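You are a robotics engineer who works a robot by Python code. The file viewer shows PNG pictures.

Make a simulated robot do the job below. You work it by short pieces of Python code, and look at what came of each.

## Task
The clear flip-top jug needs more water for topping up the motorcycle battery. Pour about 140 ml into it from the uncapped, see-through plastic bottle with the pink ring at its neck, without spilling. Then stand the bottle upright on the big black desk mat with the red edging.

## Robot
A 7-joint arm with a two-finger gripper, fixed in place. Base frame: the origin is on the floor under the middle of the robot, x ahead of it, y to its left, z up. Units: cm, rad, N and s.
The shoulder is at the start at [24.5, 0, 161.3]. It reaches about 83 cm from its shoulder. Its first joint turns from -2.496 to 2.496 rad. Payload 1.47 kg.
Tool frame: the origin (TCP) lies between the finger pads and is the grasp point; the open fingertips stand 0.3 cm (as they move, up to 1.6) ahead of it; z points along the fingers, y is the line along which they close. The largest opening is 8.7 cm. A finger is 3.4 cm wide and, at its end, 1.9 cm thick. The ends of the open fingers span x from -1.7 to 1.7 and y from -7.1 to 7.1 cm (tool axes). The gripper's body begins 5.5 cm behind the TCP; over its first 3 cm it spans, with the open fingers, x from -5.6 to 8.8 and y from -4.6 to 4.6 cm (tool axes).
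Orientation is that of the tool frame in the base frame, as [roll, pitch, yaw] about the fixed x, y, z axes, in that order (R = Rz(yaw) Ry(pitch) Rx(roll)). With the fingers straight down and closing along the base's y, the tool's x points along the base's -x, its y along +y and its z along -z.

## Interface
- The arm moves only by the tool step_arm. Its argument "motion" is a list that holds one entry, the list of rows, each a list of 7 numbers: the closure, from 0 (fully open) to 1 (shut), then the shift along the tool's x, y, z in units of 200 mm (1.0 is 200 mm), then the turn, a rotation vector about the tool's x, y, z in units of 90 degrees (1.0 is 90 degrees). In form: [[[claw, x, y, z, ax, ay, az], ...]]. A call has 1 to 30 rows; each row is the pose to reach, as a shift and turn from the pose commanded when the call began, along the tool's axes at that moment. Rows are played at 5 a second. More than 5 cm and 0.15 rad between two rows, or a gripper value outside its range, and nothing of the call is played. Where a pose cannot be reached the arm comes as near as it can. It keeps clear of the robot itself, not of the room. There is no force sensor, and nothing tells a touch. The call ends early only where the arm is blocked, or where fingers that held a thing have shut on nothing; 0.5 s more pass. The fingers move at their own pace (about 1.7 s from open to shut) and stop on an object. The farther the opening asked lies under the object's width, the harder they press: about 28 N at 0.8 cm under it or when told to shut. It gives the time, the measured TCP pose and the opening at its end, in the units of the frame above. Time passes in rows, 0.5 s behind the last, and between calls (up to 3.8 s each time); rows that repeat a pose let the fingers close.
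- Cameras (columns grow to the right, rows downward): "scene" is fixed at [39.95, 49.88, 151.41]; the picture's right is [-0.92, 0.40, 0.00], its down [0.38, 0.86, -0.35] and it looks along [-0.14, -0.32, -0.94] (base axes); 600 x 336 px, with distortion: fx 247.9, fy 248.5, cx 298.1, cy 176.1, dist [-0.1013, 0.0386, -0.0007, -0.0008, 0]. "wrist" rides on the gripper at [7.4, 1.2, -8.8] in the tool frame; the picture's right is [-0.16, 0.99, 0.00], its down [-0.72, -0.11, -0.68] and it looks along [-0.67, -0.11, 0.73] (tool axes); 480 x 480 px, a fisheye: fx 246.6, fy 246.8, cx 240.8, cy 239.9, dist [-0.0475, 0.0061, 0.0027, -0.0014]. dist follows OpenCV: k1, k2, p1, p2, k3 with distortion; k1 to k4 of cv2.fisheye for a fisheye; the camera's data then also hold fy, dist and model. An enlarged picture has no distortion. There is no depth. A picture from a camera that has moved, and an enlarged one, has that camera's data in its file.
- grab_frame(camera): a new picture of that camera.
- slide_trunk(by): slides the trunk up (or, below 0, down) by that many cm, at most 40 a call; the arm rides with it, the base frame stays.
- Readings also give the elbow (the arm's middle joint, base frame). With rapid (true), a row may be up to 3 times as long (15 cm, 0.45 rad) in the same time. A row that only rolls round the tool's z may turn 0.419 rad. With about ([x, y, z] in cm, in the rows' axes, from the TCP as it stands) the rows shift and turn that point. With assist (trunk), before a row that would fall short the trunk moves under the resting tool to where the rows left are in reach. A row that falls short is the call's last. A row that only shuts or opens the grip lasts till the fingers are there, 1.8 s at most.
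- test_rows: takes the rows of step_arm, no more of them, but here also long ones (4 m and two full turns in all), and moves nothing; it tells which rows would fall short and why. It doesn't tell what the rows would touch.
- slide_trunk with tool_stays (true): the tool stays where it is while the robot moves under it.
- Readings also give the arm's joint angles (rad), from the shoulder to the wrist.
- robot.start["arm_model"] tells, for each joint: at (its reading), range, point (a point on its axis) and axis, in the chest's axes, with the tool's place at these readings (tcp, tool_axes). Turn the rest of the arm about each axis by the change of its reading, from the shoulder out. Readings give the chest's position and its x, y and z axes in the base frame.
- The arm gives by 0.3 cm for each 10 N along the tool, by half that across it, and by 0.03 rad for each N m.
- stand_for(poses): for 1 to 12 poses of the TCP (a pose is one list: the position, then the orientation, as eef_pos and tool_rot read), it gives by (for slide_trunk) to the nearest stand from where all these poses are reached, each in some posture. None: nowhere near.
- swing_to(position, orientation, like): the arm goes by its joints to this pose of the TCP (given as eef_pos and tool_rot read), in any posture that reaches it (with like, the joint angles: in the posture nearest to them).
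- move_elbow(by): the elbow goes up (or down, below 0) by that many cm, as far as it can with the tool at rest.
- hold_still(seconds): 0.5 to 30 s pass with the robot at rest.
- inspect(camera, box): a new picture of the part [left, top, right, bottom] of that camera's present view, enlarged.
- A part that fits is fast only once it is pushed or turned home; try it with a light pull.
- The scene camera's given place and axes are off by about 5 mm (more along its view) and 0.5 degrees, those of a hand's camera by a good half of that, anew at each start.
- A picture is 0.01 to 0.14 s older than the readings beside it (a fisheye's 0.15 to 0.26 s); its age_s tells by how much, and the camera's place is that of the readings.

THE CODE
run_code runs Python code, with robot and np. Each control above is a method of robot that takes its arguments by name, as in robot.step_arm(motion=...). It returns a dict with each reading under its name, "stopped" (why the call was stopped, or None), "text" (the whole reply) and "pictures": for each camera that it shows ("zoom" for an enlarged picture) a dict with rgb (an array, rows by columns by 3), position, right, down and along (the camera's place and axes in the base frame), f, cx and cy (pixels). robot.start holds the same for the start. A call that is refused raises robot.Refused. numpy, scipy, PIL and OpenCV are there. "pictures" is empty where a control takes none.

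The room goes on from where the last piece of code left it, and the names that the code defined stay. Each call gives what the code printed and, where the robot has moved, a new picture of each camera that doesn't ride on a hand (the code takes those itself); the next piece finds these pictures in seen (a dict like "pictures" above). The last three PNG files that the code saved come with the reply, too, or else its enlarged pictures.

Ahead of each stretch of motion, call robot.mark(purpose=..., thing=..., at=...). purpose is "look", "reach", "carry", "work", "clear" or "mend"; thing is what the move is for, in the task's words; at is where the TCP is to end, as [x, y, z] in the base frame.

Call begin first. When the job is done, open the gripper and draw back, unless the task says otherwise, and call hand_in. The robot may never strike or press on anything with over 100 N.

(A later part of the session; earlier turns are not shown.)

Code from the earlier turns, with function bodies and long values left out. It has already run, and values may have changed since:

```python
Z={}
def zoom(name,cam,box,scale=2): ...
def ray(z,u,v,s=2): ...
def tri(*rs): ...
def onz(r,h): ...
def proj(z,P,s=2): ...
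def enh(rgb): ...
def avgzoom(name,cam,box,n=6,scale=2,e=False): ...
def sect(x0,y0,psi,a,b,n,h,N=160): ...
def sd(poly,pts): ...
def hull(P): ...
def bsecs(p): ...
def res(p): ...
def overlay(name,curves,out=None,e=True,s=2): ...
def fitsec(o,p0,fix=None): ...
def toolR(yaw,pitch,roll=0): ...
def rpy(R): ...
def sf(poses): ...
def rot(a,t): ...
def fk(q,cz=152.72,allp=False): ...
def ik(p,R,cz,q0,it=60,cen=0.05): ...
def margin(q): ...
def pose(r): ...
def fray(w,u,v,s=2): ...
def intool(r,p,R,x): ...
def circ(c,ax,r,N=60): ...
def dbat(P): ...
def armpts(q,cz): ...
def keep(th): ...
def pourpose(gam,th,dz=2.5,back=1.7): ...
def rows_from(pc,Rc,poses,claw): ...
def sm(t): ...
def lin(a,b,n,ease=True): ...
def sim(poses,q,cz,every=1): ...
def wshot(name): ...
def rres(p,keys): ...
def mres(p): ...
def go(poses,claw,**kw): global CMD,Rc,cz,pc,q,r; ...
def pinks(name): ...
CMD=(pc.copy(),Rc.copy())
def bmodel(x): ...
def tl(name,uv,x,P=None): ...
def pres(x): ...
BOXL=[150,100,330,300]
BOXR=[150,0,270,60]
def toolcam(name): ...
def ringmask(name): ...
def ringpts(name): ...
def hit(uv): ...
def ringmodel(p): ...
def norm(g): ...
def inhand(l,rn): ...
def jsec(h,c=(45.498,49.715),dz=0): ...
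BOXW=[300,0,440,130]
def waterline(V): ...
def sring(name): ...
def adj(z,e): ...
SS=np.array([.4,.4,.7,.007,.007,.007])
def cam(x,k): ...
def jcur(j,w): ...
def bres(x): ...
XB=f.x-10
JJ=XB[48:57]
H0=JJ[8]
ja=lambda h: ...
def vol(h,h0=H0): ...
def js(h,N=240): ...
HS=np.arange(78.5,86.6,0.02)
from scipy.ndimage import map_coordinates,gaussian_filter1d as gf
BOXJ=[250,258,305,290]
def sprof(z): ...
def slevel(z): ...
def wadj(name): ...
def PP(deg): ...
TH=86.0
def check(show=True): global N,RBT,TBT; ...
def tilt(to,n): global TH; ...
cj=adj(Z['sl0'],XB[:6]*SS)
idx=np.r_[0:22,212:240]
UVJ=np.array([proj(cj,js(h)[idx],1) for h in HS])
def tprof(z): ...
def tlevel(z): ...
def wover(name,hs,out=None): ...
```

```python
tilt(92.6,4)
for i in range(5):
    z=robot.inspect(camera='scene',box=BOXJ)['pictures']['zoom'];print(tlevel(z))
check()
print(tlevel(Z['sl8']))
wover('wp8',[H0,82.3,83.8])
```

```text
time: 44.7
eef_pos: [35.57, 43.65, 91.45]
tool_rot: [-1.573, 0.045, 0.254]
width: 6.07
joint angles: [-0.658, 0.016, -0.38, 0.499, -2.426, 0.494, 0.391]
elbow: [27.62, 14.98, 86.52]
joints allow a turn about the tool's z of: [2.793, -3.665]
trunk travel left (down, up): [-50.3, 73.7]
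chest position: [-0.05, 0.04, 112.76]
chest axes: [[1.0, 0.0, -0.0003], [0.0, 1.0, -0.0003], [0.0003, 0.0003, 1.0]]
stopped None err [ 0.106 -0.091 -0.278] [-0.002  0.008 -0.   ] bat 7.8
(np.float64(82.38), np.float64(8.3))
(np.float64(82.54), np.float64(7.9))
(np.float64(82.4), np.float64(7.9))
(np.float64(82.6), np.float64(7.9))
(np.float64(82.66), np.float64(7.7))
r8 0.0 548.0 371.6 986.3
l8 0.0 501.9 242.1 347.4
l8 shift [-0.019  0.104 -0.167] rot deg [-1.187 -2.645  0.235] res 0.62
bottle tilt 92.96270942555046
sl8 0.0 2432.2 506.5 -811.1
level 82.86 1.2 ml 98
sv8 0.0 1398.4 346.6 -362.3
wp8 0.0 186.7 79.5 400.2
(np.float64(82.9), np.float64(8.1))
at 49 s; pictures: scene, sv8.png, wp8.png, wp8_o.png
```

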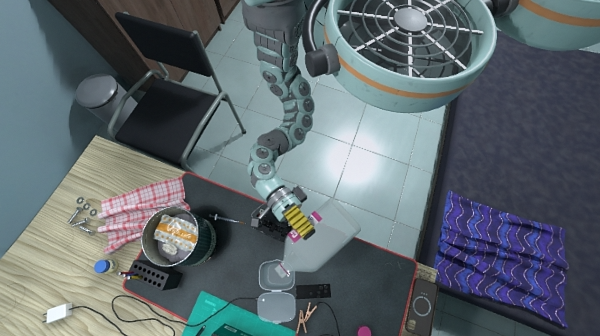

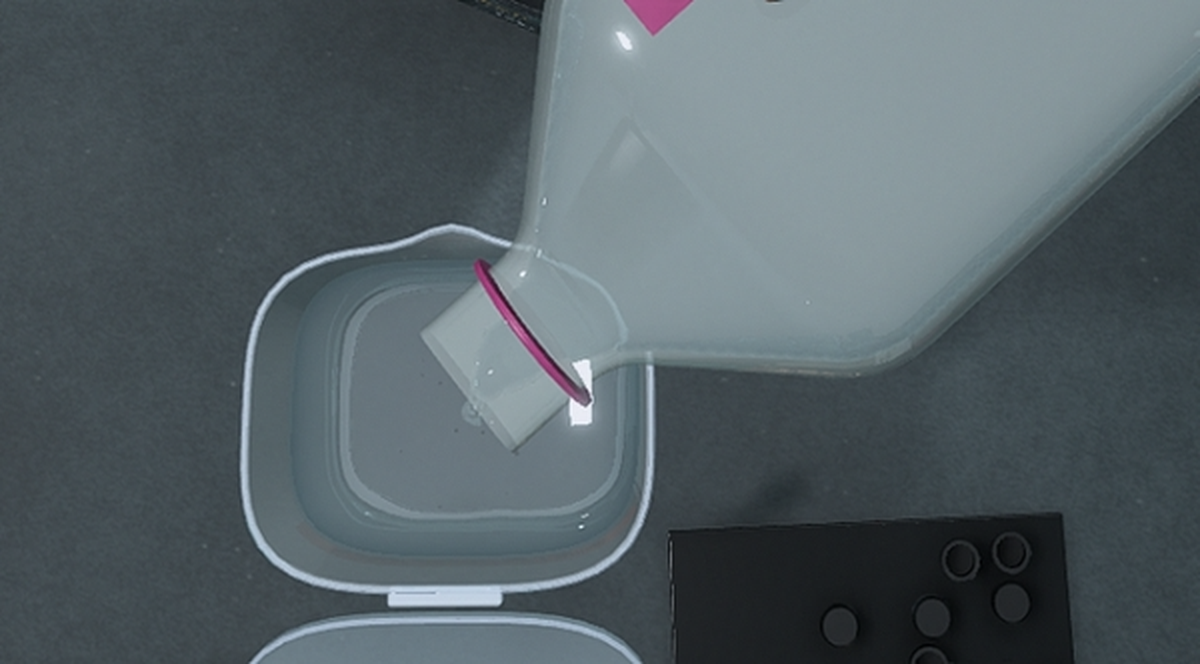

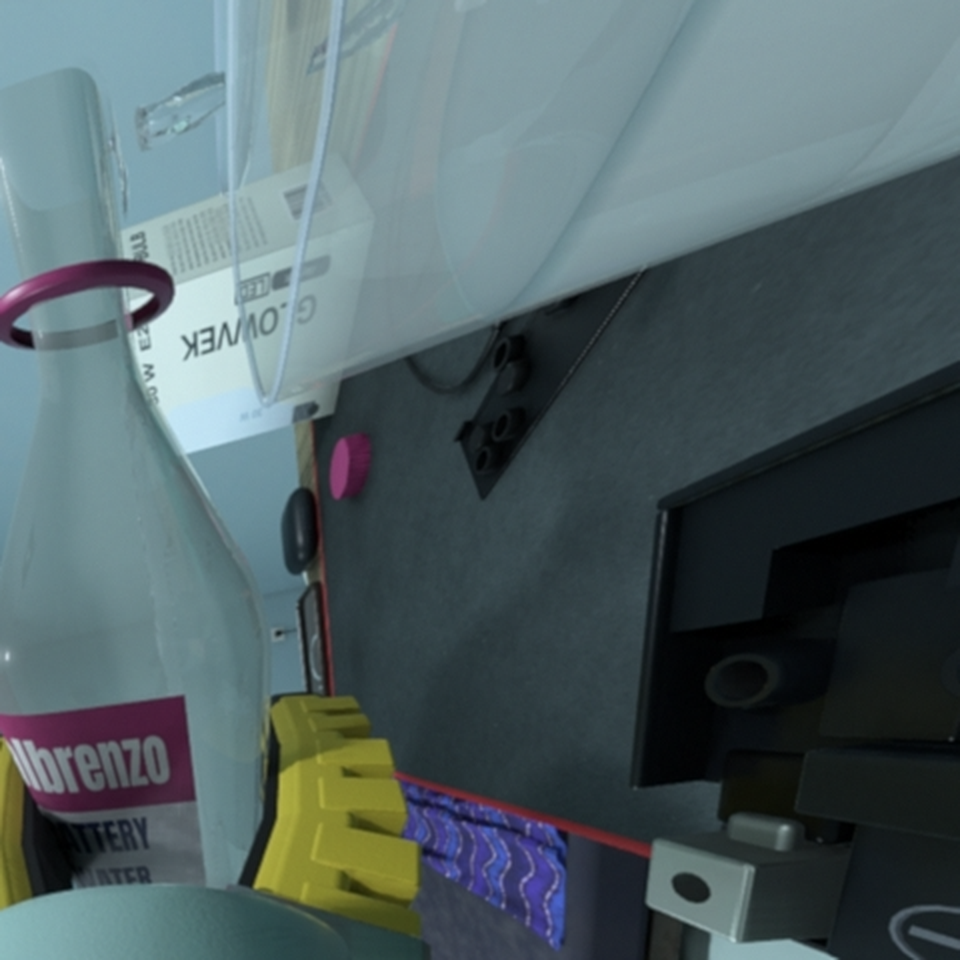

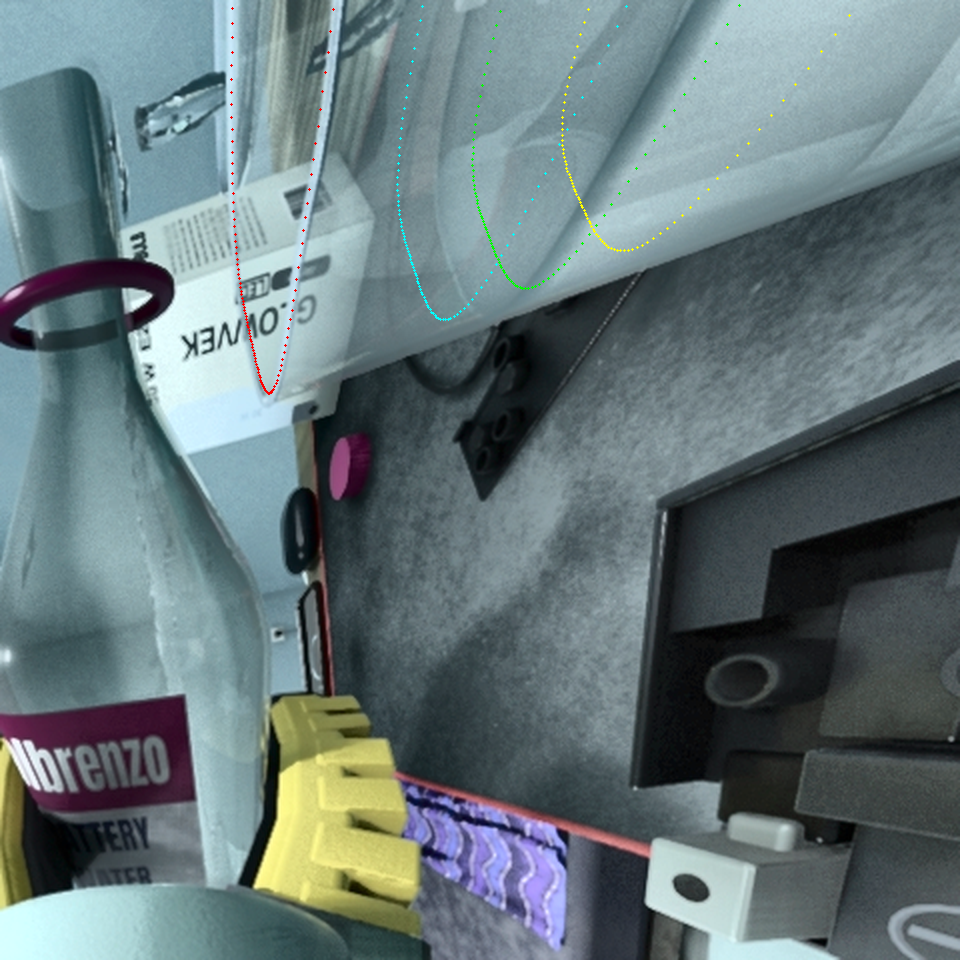

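```python
z=avgzoom('sl9','scene',BOXJ,n=1,e=True);print(tlevel(z),slevel(z))
BOXW2=[285,10,385,85]
avgzoom('wl9','wrist',BOXW2,n=1,e=True);wover('wl9',[H0,82.3,83.0,83.8])
z=avgzoom('sl9b','scene',BOXJ,n=1,e=True);print(tlevel(z),slevel(z))
N=10
```

```text
sl9 0.0 2432.2 506.5 -811.1
(np.float64(83.38), np.float64(8.4)) (np.float64(83.29999999999905), np.float64(1.1278822987372479))
wl9 0.0 248.8 -53.8 533.4
sl9b 0.0 2432.2 506.5 -811.1
(np.float64(83.4), np.float64(8.3)) (np.float64(83.29999999999905), np.float64(1.1547575814784068))
at 53 s; pictures: wl9.png, wl9_o.png, sl9b.png
```

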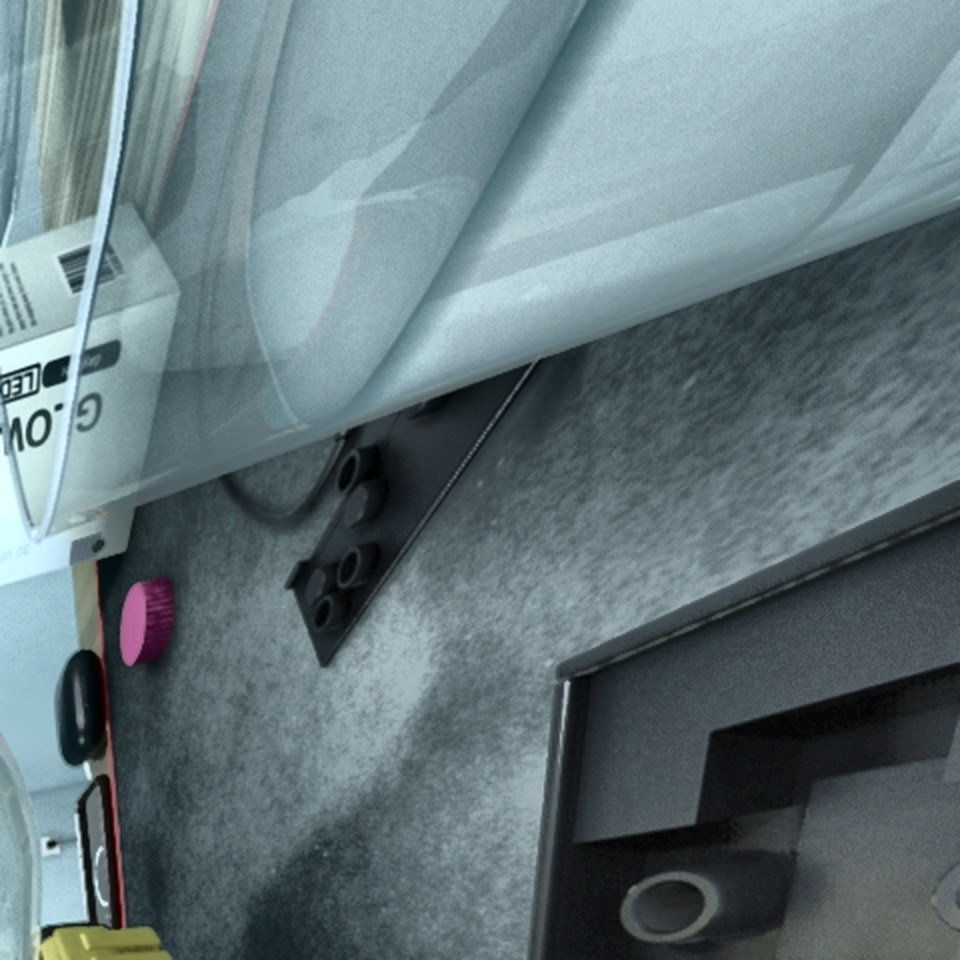

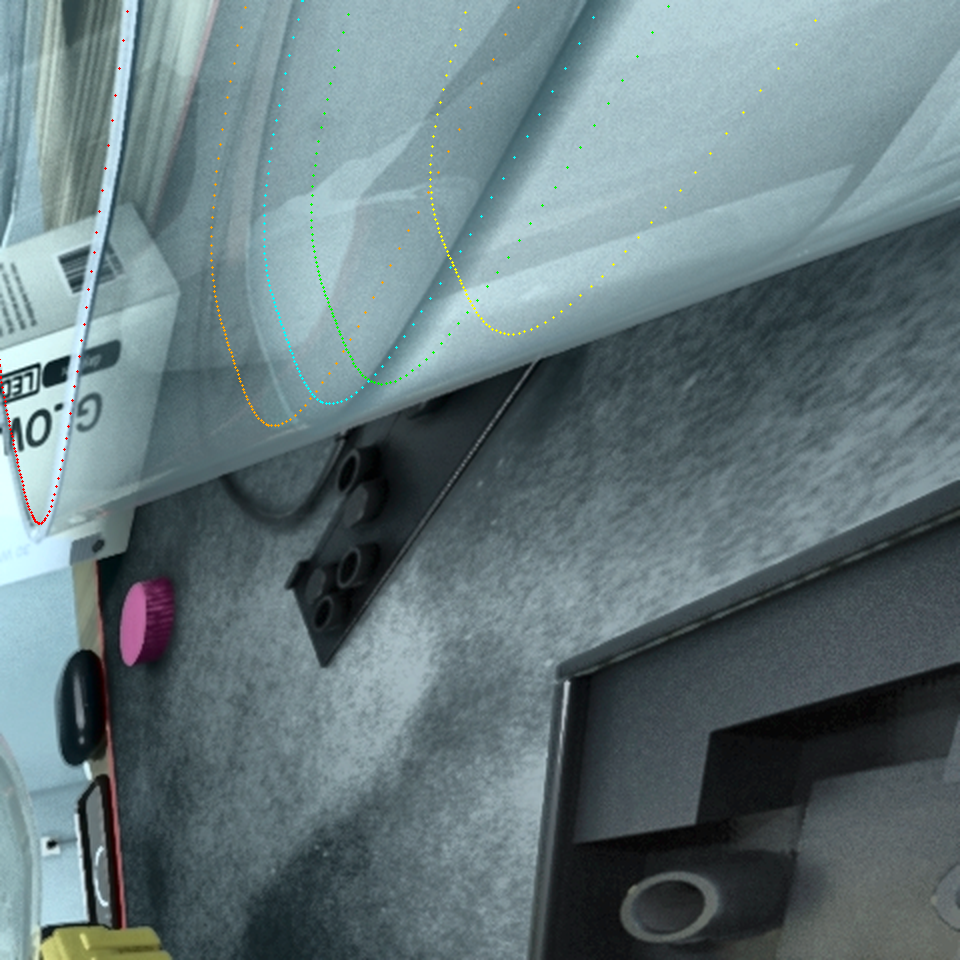

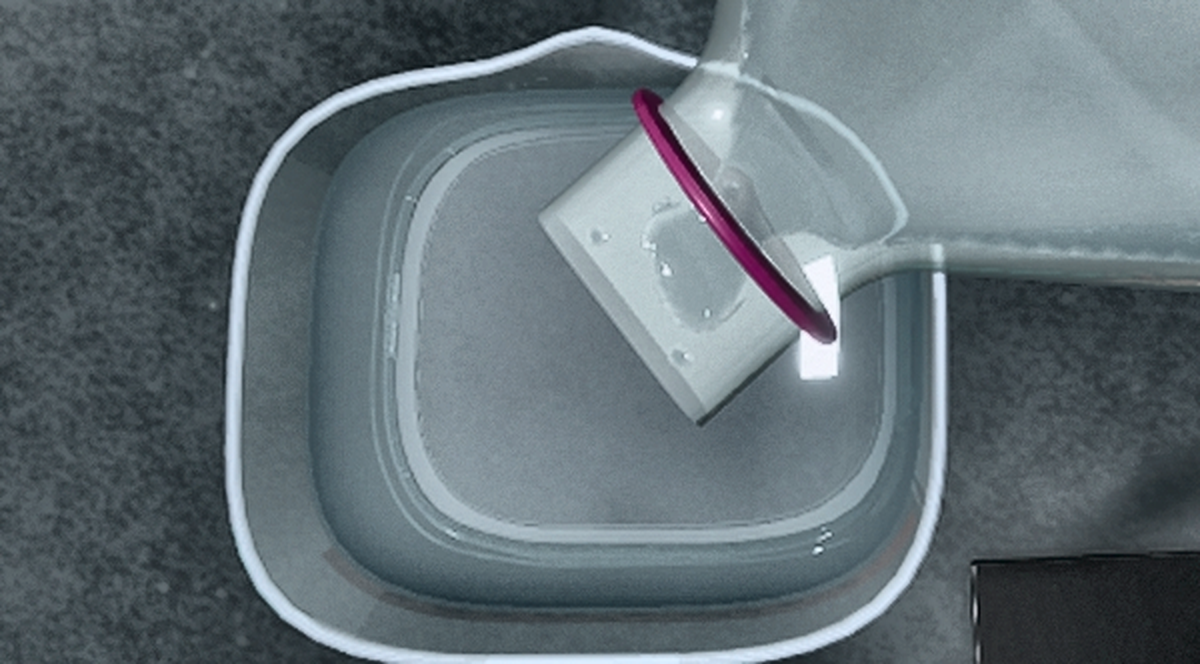

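```python
tilt(93.3,3)
prev=[]
for i in range(16):
    z=robot.inspect(camera='scene',box=BOXJ)['pictures']['zoom'];h=tlevel(z)[0];prev.append(h)
    if h>84.08:
        tilt(88,4);break
print(prev)
z=avgzoom('sl10','scene',BOXJ,n=1,e=True);print(tlevel(z))
avgzoom('wl10','wrist',BOXW2,n=1,e=True);wover('wl10',[H0,83.3,83.8,84.3])
```

```text
time: 53.8
eef_pos: [35.41, 43.76, 91.79]
tool_rot: [-1.568, 0.052, 0.255]
width: 6.07
joint angles: [-0.661, 0.016, -0.384, 0.499, -2.429, 0.494, 0.4]
elbow: [27.78, 15.29, 86.21]
joints allow a turn about the tool's z of: [2.793, -3.665]
trunk travel left (down, up): [-50.3, 73.7]
chest position: [-0.05, 0.04, 112.76]
chest axes: [[1.0, 0.0, -0.0003], [0.0, 1.0, -0.0004], [0.0003, 0.0004, 1.0]]
stopped None err [-0.072  0.014 -0.073] [ 0.003  0.007 -0.006] bat 7.9
[np.float64(83.4), np.float64(83.44), np.float64(83.42), np.float64(83.44), np.float64(83.44), np.float64(83.44), np.float64(83.48), np.float64(83.5), np.float64(83.54), np.float64(83.52), np.float64(83.6), np.float64(83.58), np.float64(83.6), np.float64(83.58), np.float64(83.6), np.float64(83.6)]
sl10 0.0 2432.2 506.5 -811.1
(np.float64(83.72), np.float64(8.1))
wl10 0.0 248.8 -53.8 533.4
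at 57 s; pictures: scene, sl10.png, wl10.png, wl10_o.png
```

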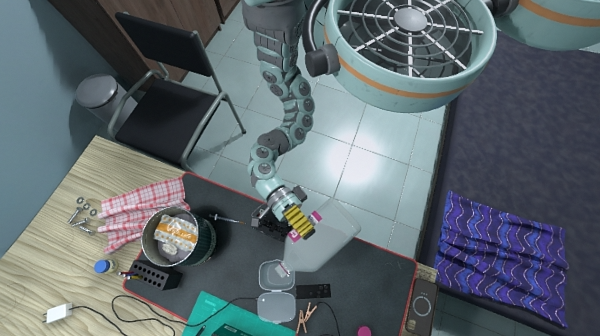

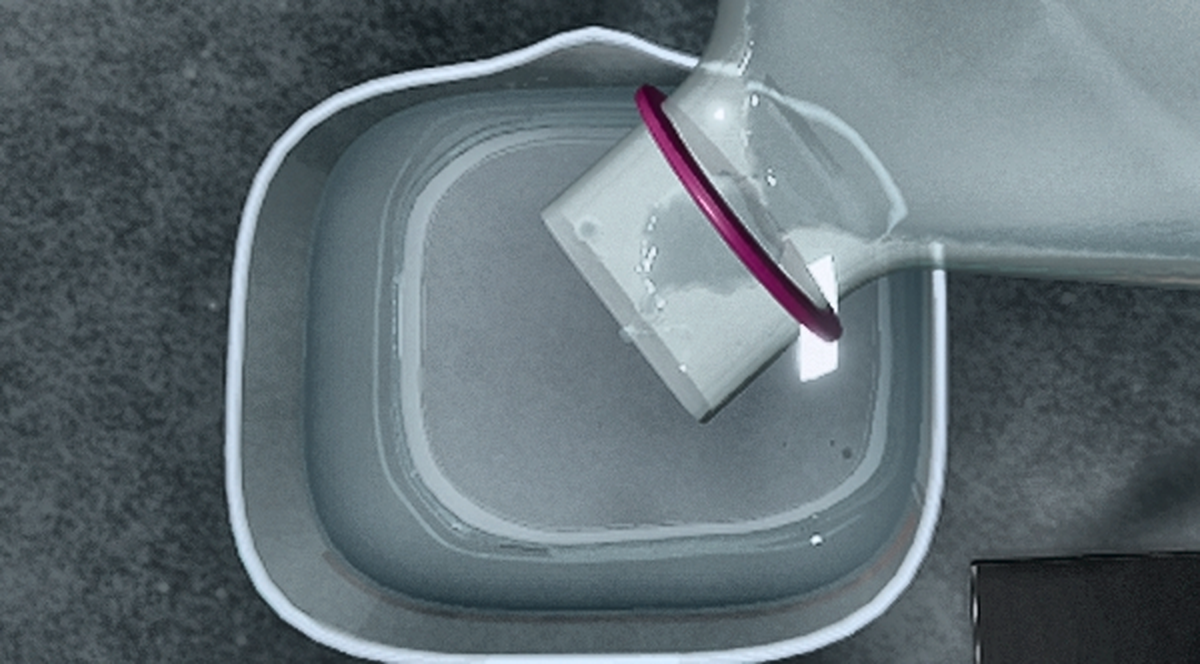

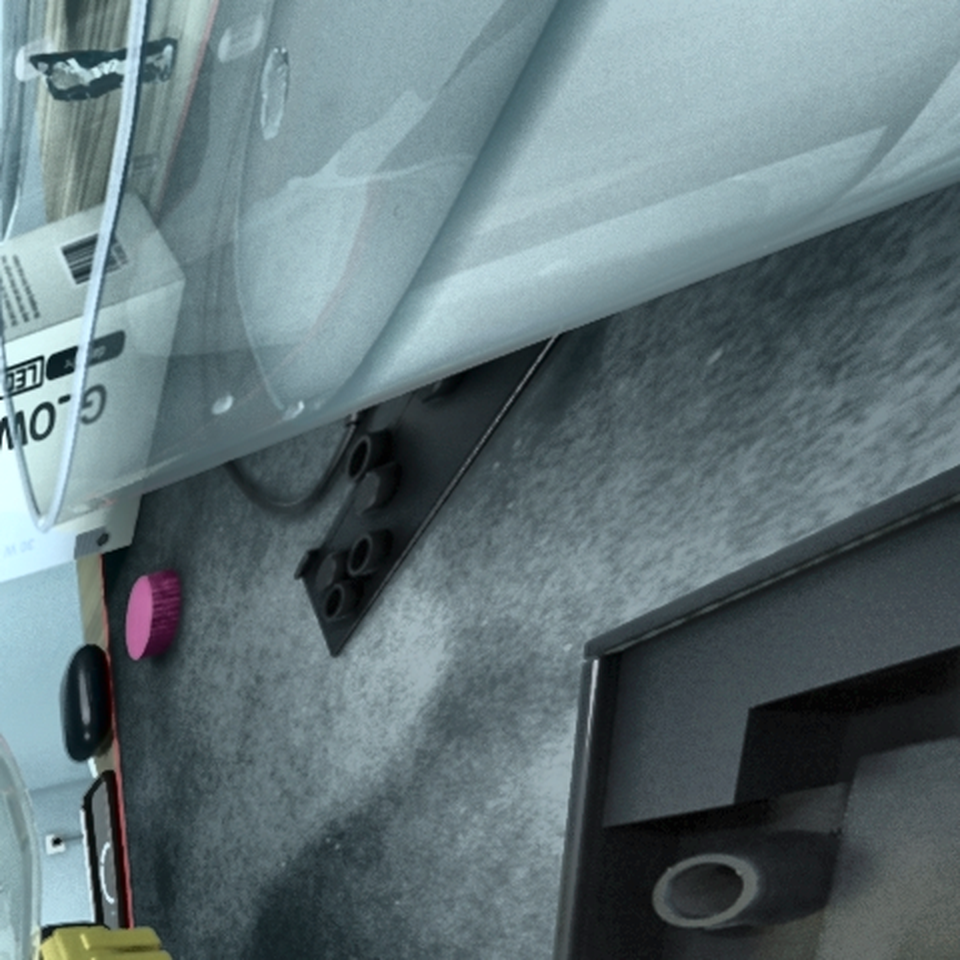

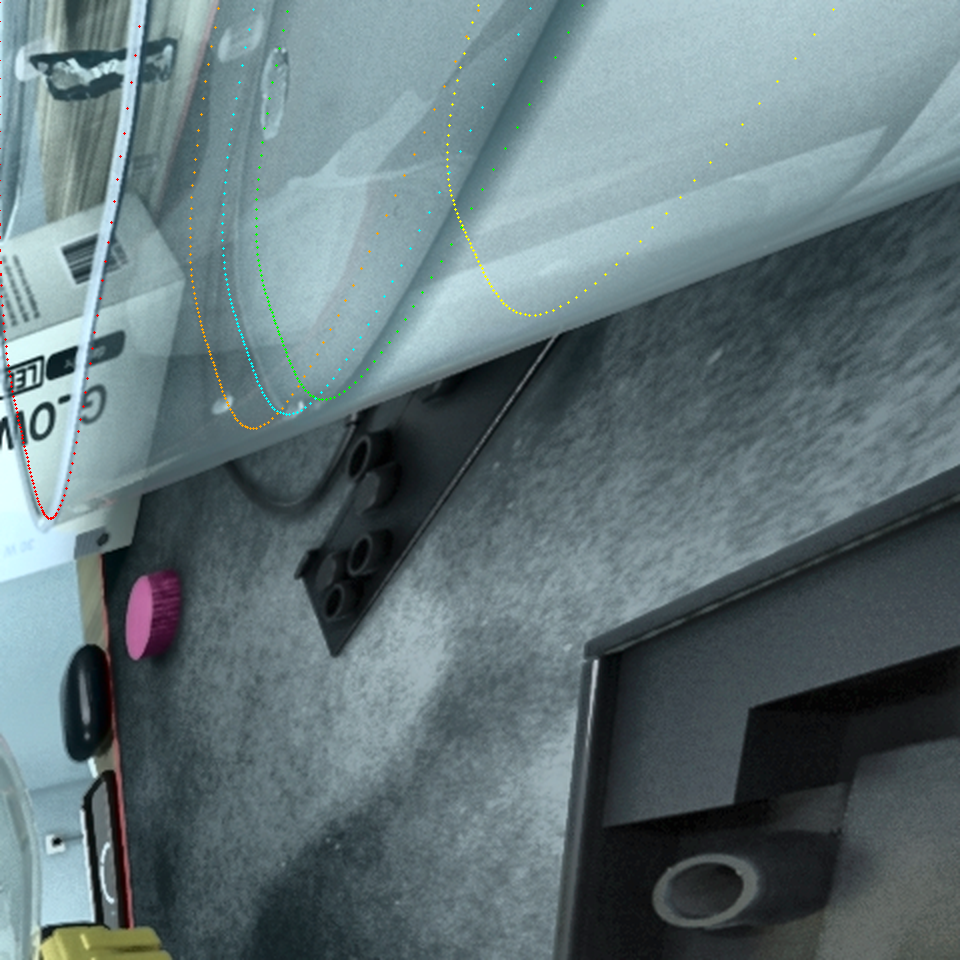

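```python
z=avgzoom('sl11','scene',BOXJ,n=1,e=True);print(tlevel(z))
avgzoom('r11','wrist',BOXR,n=1);avgzoom('l11','wrist',BOXL,n=1);RBT,TBT=inhand('l11','r11')
avgzoom('wl11','wrist',BOXW2,n=1,e=True);wover('wl11',[H0,83.3,83.8,84.3])
z=avgzoom('sl11','scene',BOXJ,n=1,e=True);print(tlevel(z))
```

```text
sl11 0.0 2432.2 506.5 -811.1
(np.float64(83.74), np.float64(8.3))
r11 0.0 548.0 371.6 986.3
l11 0.0 501.9 242.1 347.4
l11 shift [-0.02   0.1   -0.167] rot deg [-1.105 -2.622  0.302] res 0.66
wl11 0.0 248.8 -53.8 533.4
sl11 0.0 2432.2 506.5 -811.1
(np.float64(83.72), np.float64(8.2))
at 58 s; pictures: wl11.png, wl11_o.png, sl11.png
```

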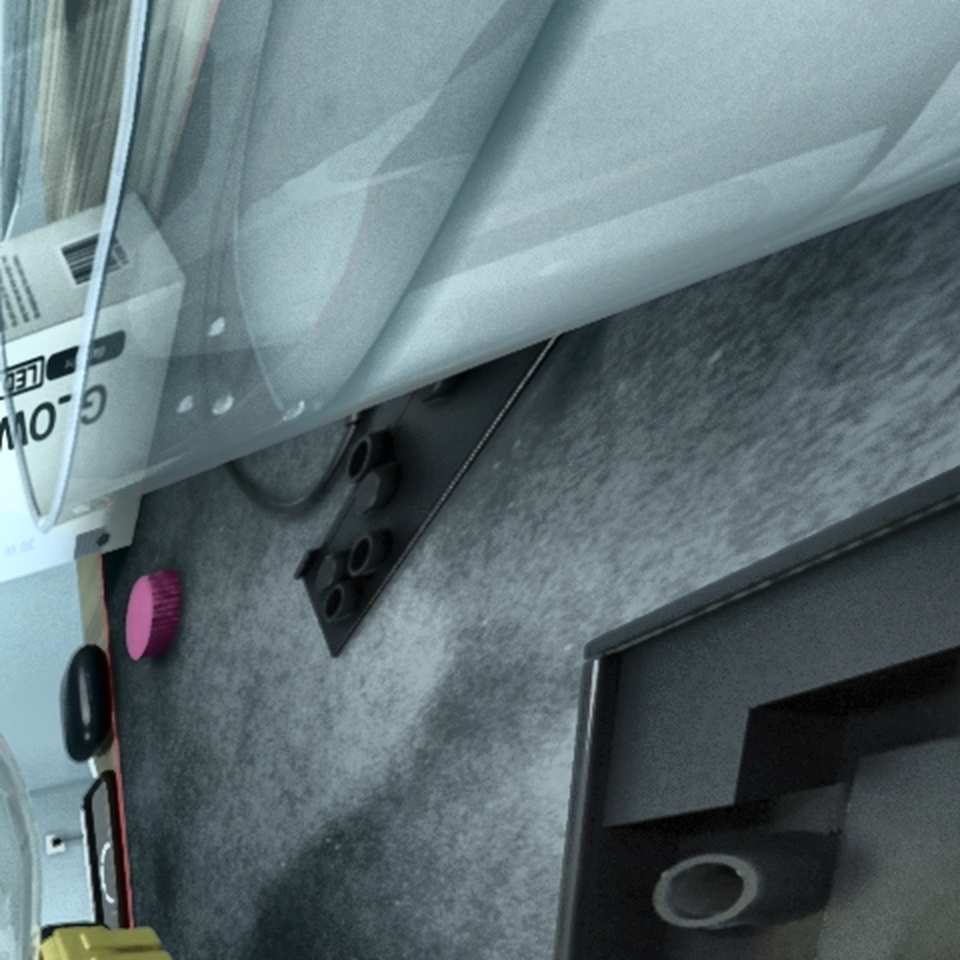

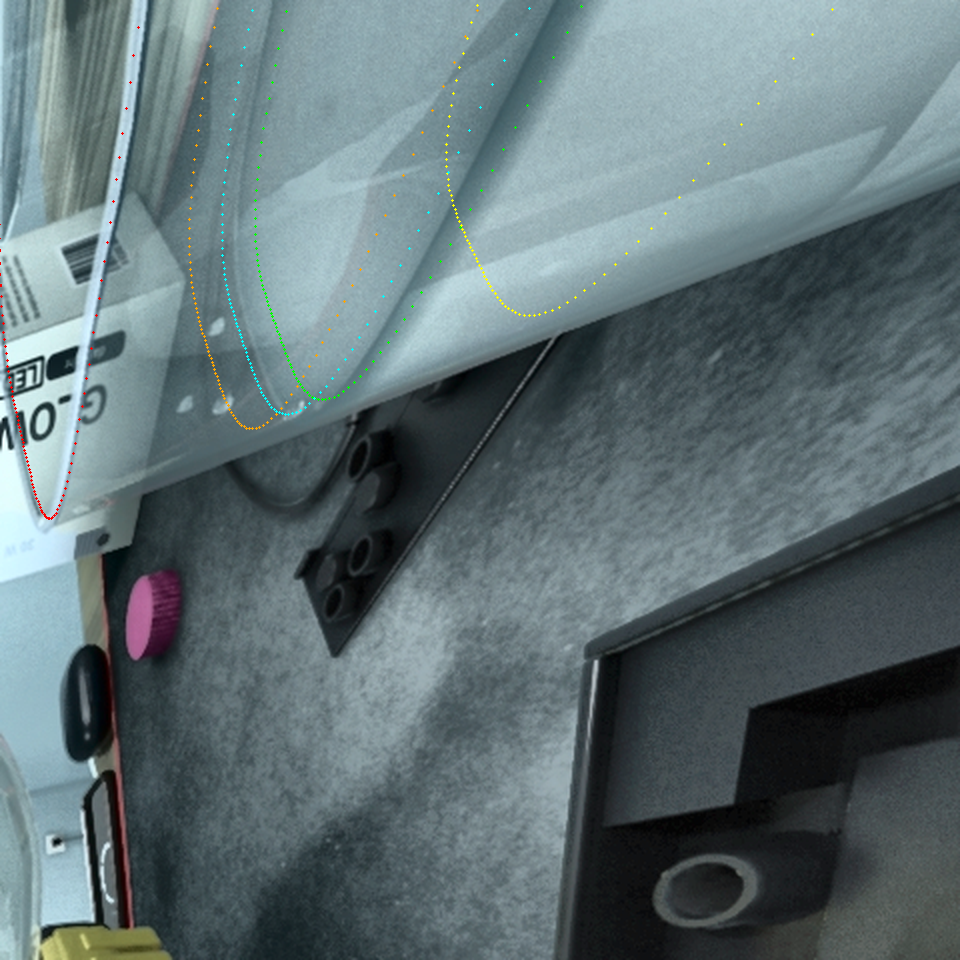

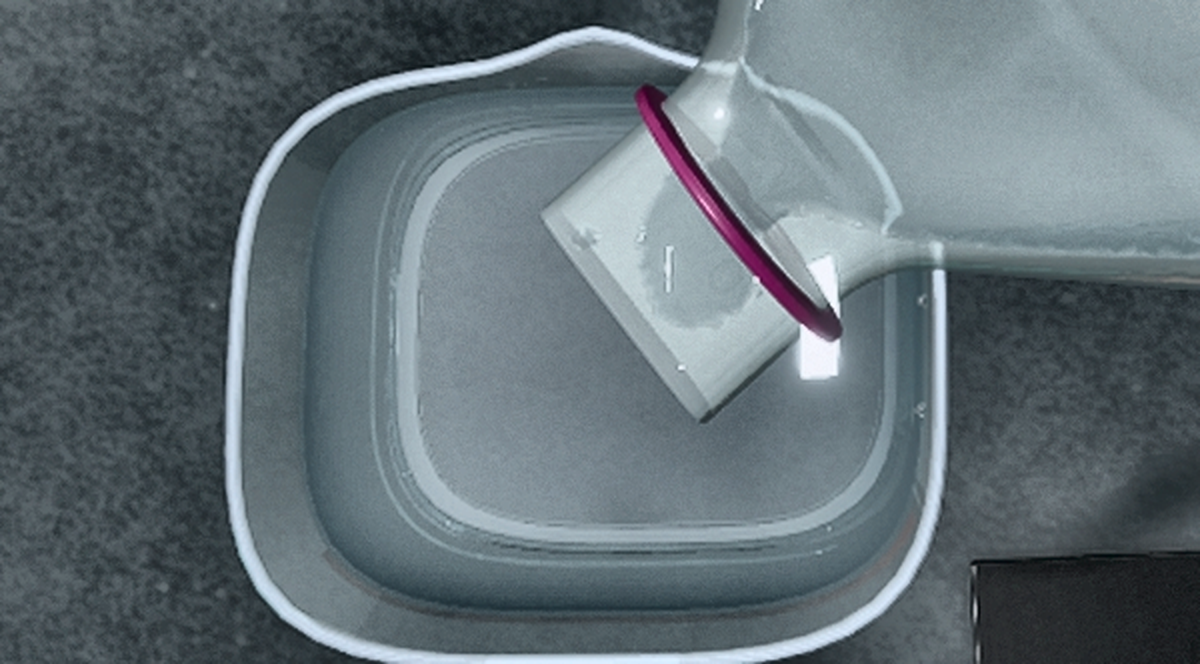

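```python
tilt(93.6,2)
prev=[]
for i in range(16):
    z=robot.inspect(camera='scene',box=BOXJ)['pictures']['zoom'];h=tlevel(z)[0];prev.append(float(h))
    if h>84.02:
        tilt(88,4);break
print(prev)
avgzoom('wl12','wrist',BOXW2,n=1,e=True);wover('wl12',[H0,83.3,83.8,84.3])
z=avgzoom('sl12','scene',BOXJ,n=1,e=True);print(tlevel(z))
```

```text
time: 58.8
eef_pos: [35.38, 43.74, 91.8]
tool_rot: [-1.567, 0.058, 0.257]
width: 6.07
joint angles: [-0.66, 0.014, -0.386, 0.501, -2.429, 0.494, 0.403]
elbow: [27.78, 15.29, 86.21]
joints allow a turn about the tool's z of: [2.793, -3.665]
trunk travel left (down, up): [-50.3, 73.7]
chest position: [-0.05, 0.05, 112.76]
chest axes: [[1.0, 0.0, -0.0002], [0.0, 1.0, -0.0003], [0.0002, 0.0003, 1.0]]
stopped None err [-0.11  -0.008 -0.121] [ 0.004  0.005 -0.005] bat 8.0
[83.74, 83.72, 83.74, 83.74, 83.72, 83.74, 83.74, 83.72, 83.7, 83.72, 83.72, 83.72, 83.72, 83.72, 83.72, 83.72]
wl12 0.0 248.8 -53.8 533.4
sl12 0.0 2432.2 506.5 -811.1
(np.float64(83.74), np.float64(8.1))
at 59 s; pictures: scene, wl12.png, wl12_o.png, sl12.png
```

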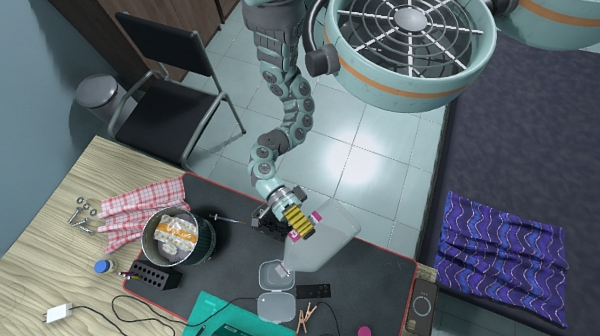

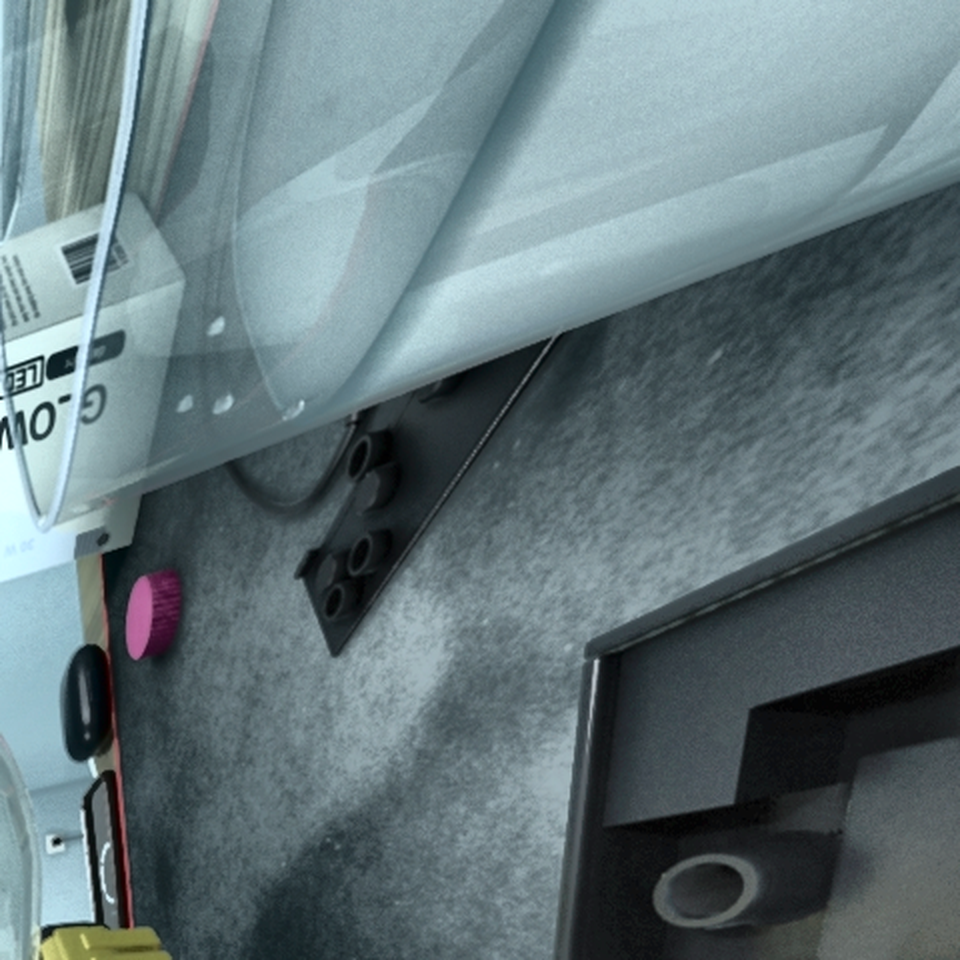

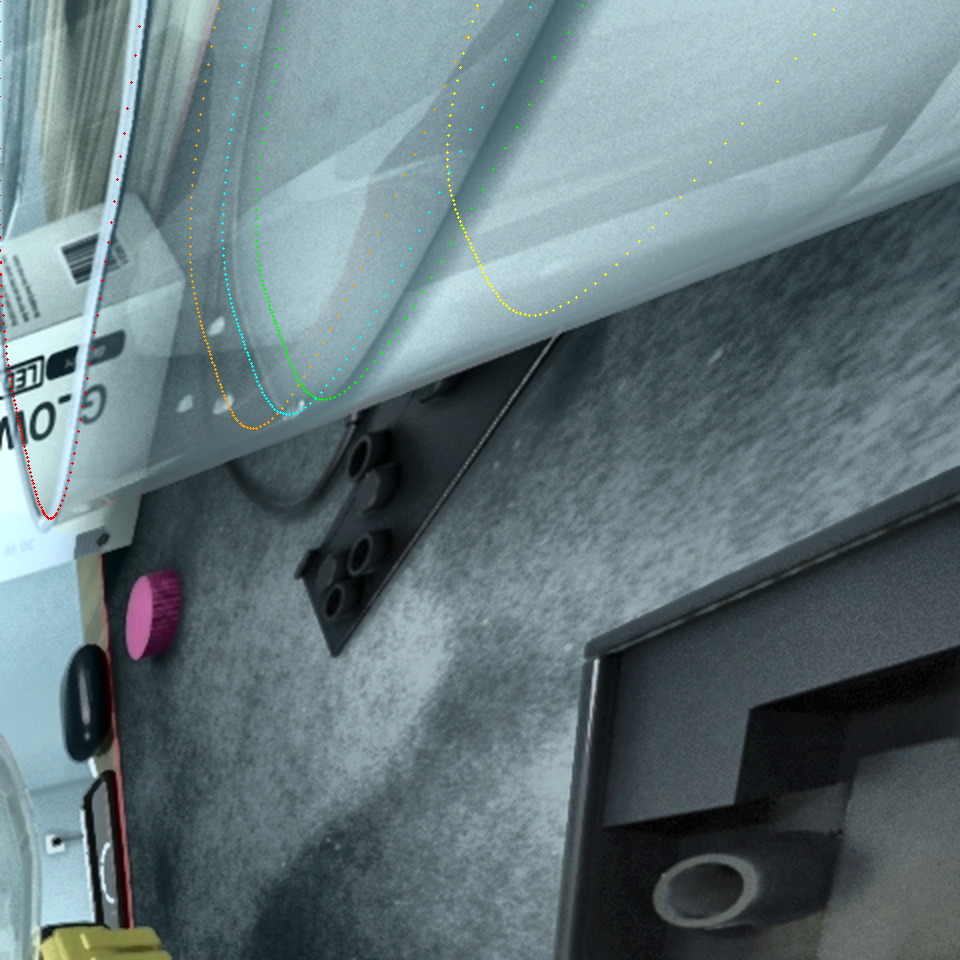

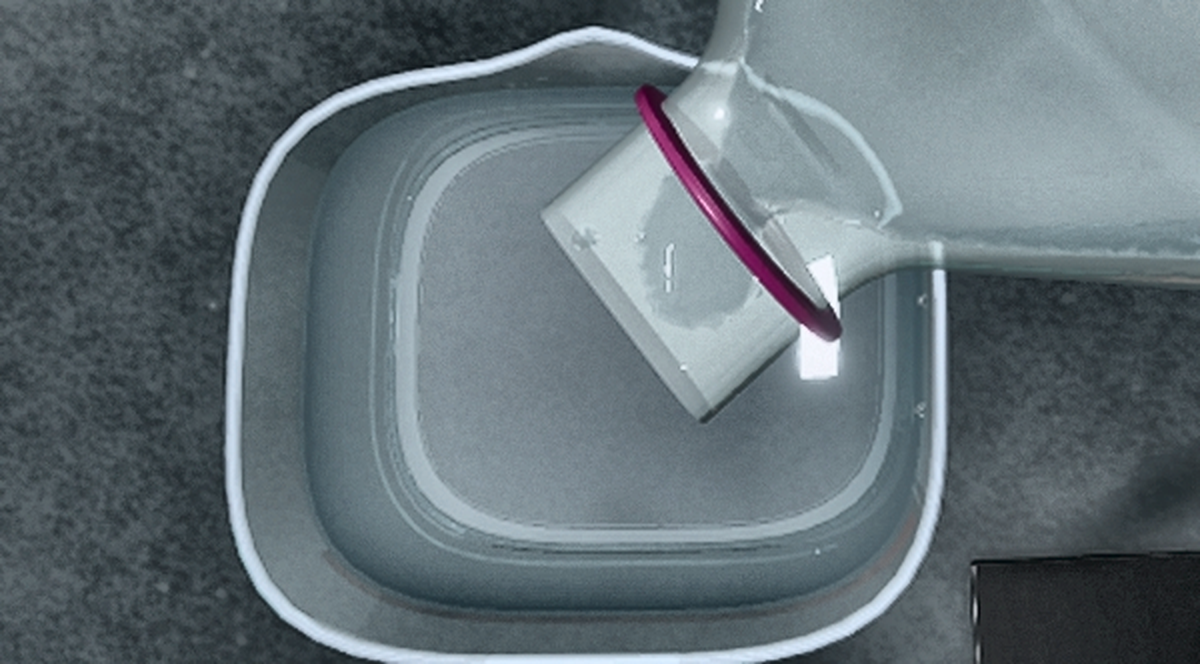

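```python
back=[PP(94+(82-94)*t) for t in sm(np.arange(1,9)/8)]
print(robot.test_rows(motion=[rows_from(*CMD,[PP(94)]+back,0.56)])['text'])
tilt(93.95,3)
prev=[];done=False
for i in range(30):
    z=robot.inspect(camera='scene',box=BOXJ)['pictures']['zoom'];h=tlevel(z)[0];prev.append(float(h))
    if len(prev)>1 and np.mean(prev[-2:])>=83.88:
        tilt(84,7);done=True;break
print(prev,done)
avgzoom('wl13','wrist',BOXW2,n=1,e=True);wover('wl13',[H0,83.3,83.8,84.3])
z=avgzoom('sl13','scene',BOXJ,n=1,e=True);print(tlevel(z))
```

```text
every row is in reach
time: 59.8
eef_pos: [35.41, 43.79, 91.97]
tool_rot: [-1.57, 0.067, 0.256]
width: 6.07
joint angles: [-0.665, 0.016, -0.387, 0.503, -2.442, 0.496, 0.422]
elbow: [27.84, 15.22, 86.41]
joints allow a turn about the tool's z of: [2.793, -3.84]
trunk travel left (down, up): [-50.3, 73.7]
chest position: [-0.04, 0.05, 112.76]
chest axes: [[1.0, 0.0, -0.0002], [0.0, 1.0, -0.0002], [0.0002, 0.0002, 1.0]]
stopped None err [-0.089  0.039 -0.018] [ 0.001  0.006 -0.002] bat 8.1
time: 62.3
eef_pos: [35.27, 43.54, 89.94]
tool_rot: [-1.569, -0.103, 0.255]
width: 6.07
joint angles: [-0.66, 0.01, -0.332, 0.483, -2.328, 0.469, 0.22]
elbow: [27.84, 14.13, 85.03]
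joints allow a turn about the tool's z of: [2.967, -3.491]
trunk travel left (down, up): [-50.3, 73.7]
chest position: [-0.05, 0.04, 112.76]
chest axes: [[1.0, 0.0, -0.0002], [0.0, 1.0, -0.0003], [0.0002, 0.0003, 1.0]]
stopped None err [-0.107 -0.178 -0.12 ] [0.001 0.007 0.002] bat 5.9
[83.8, 83.82, 83.86, 83.88, 83.94] True
wl13 0.0 248.8 -53.8 533.4
sl13 0.0 2432.2 506.5 -811.1
(np.float64(84.02), np.float64(8.3))
at 63 s; pictures: scene, wl13.png, wl13_o.png, sl13.png
```

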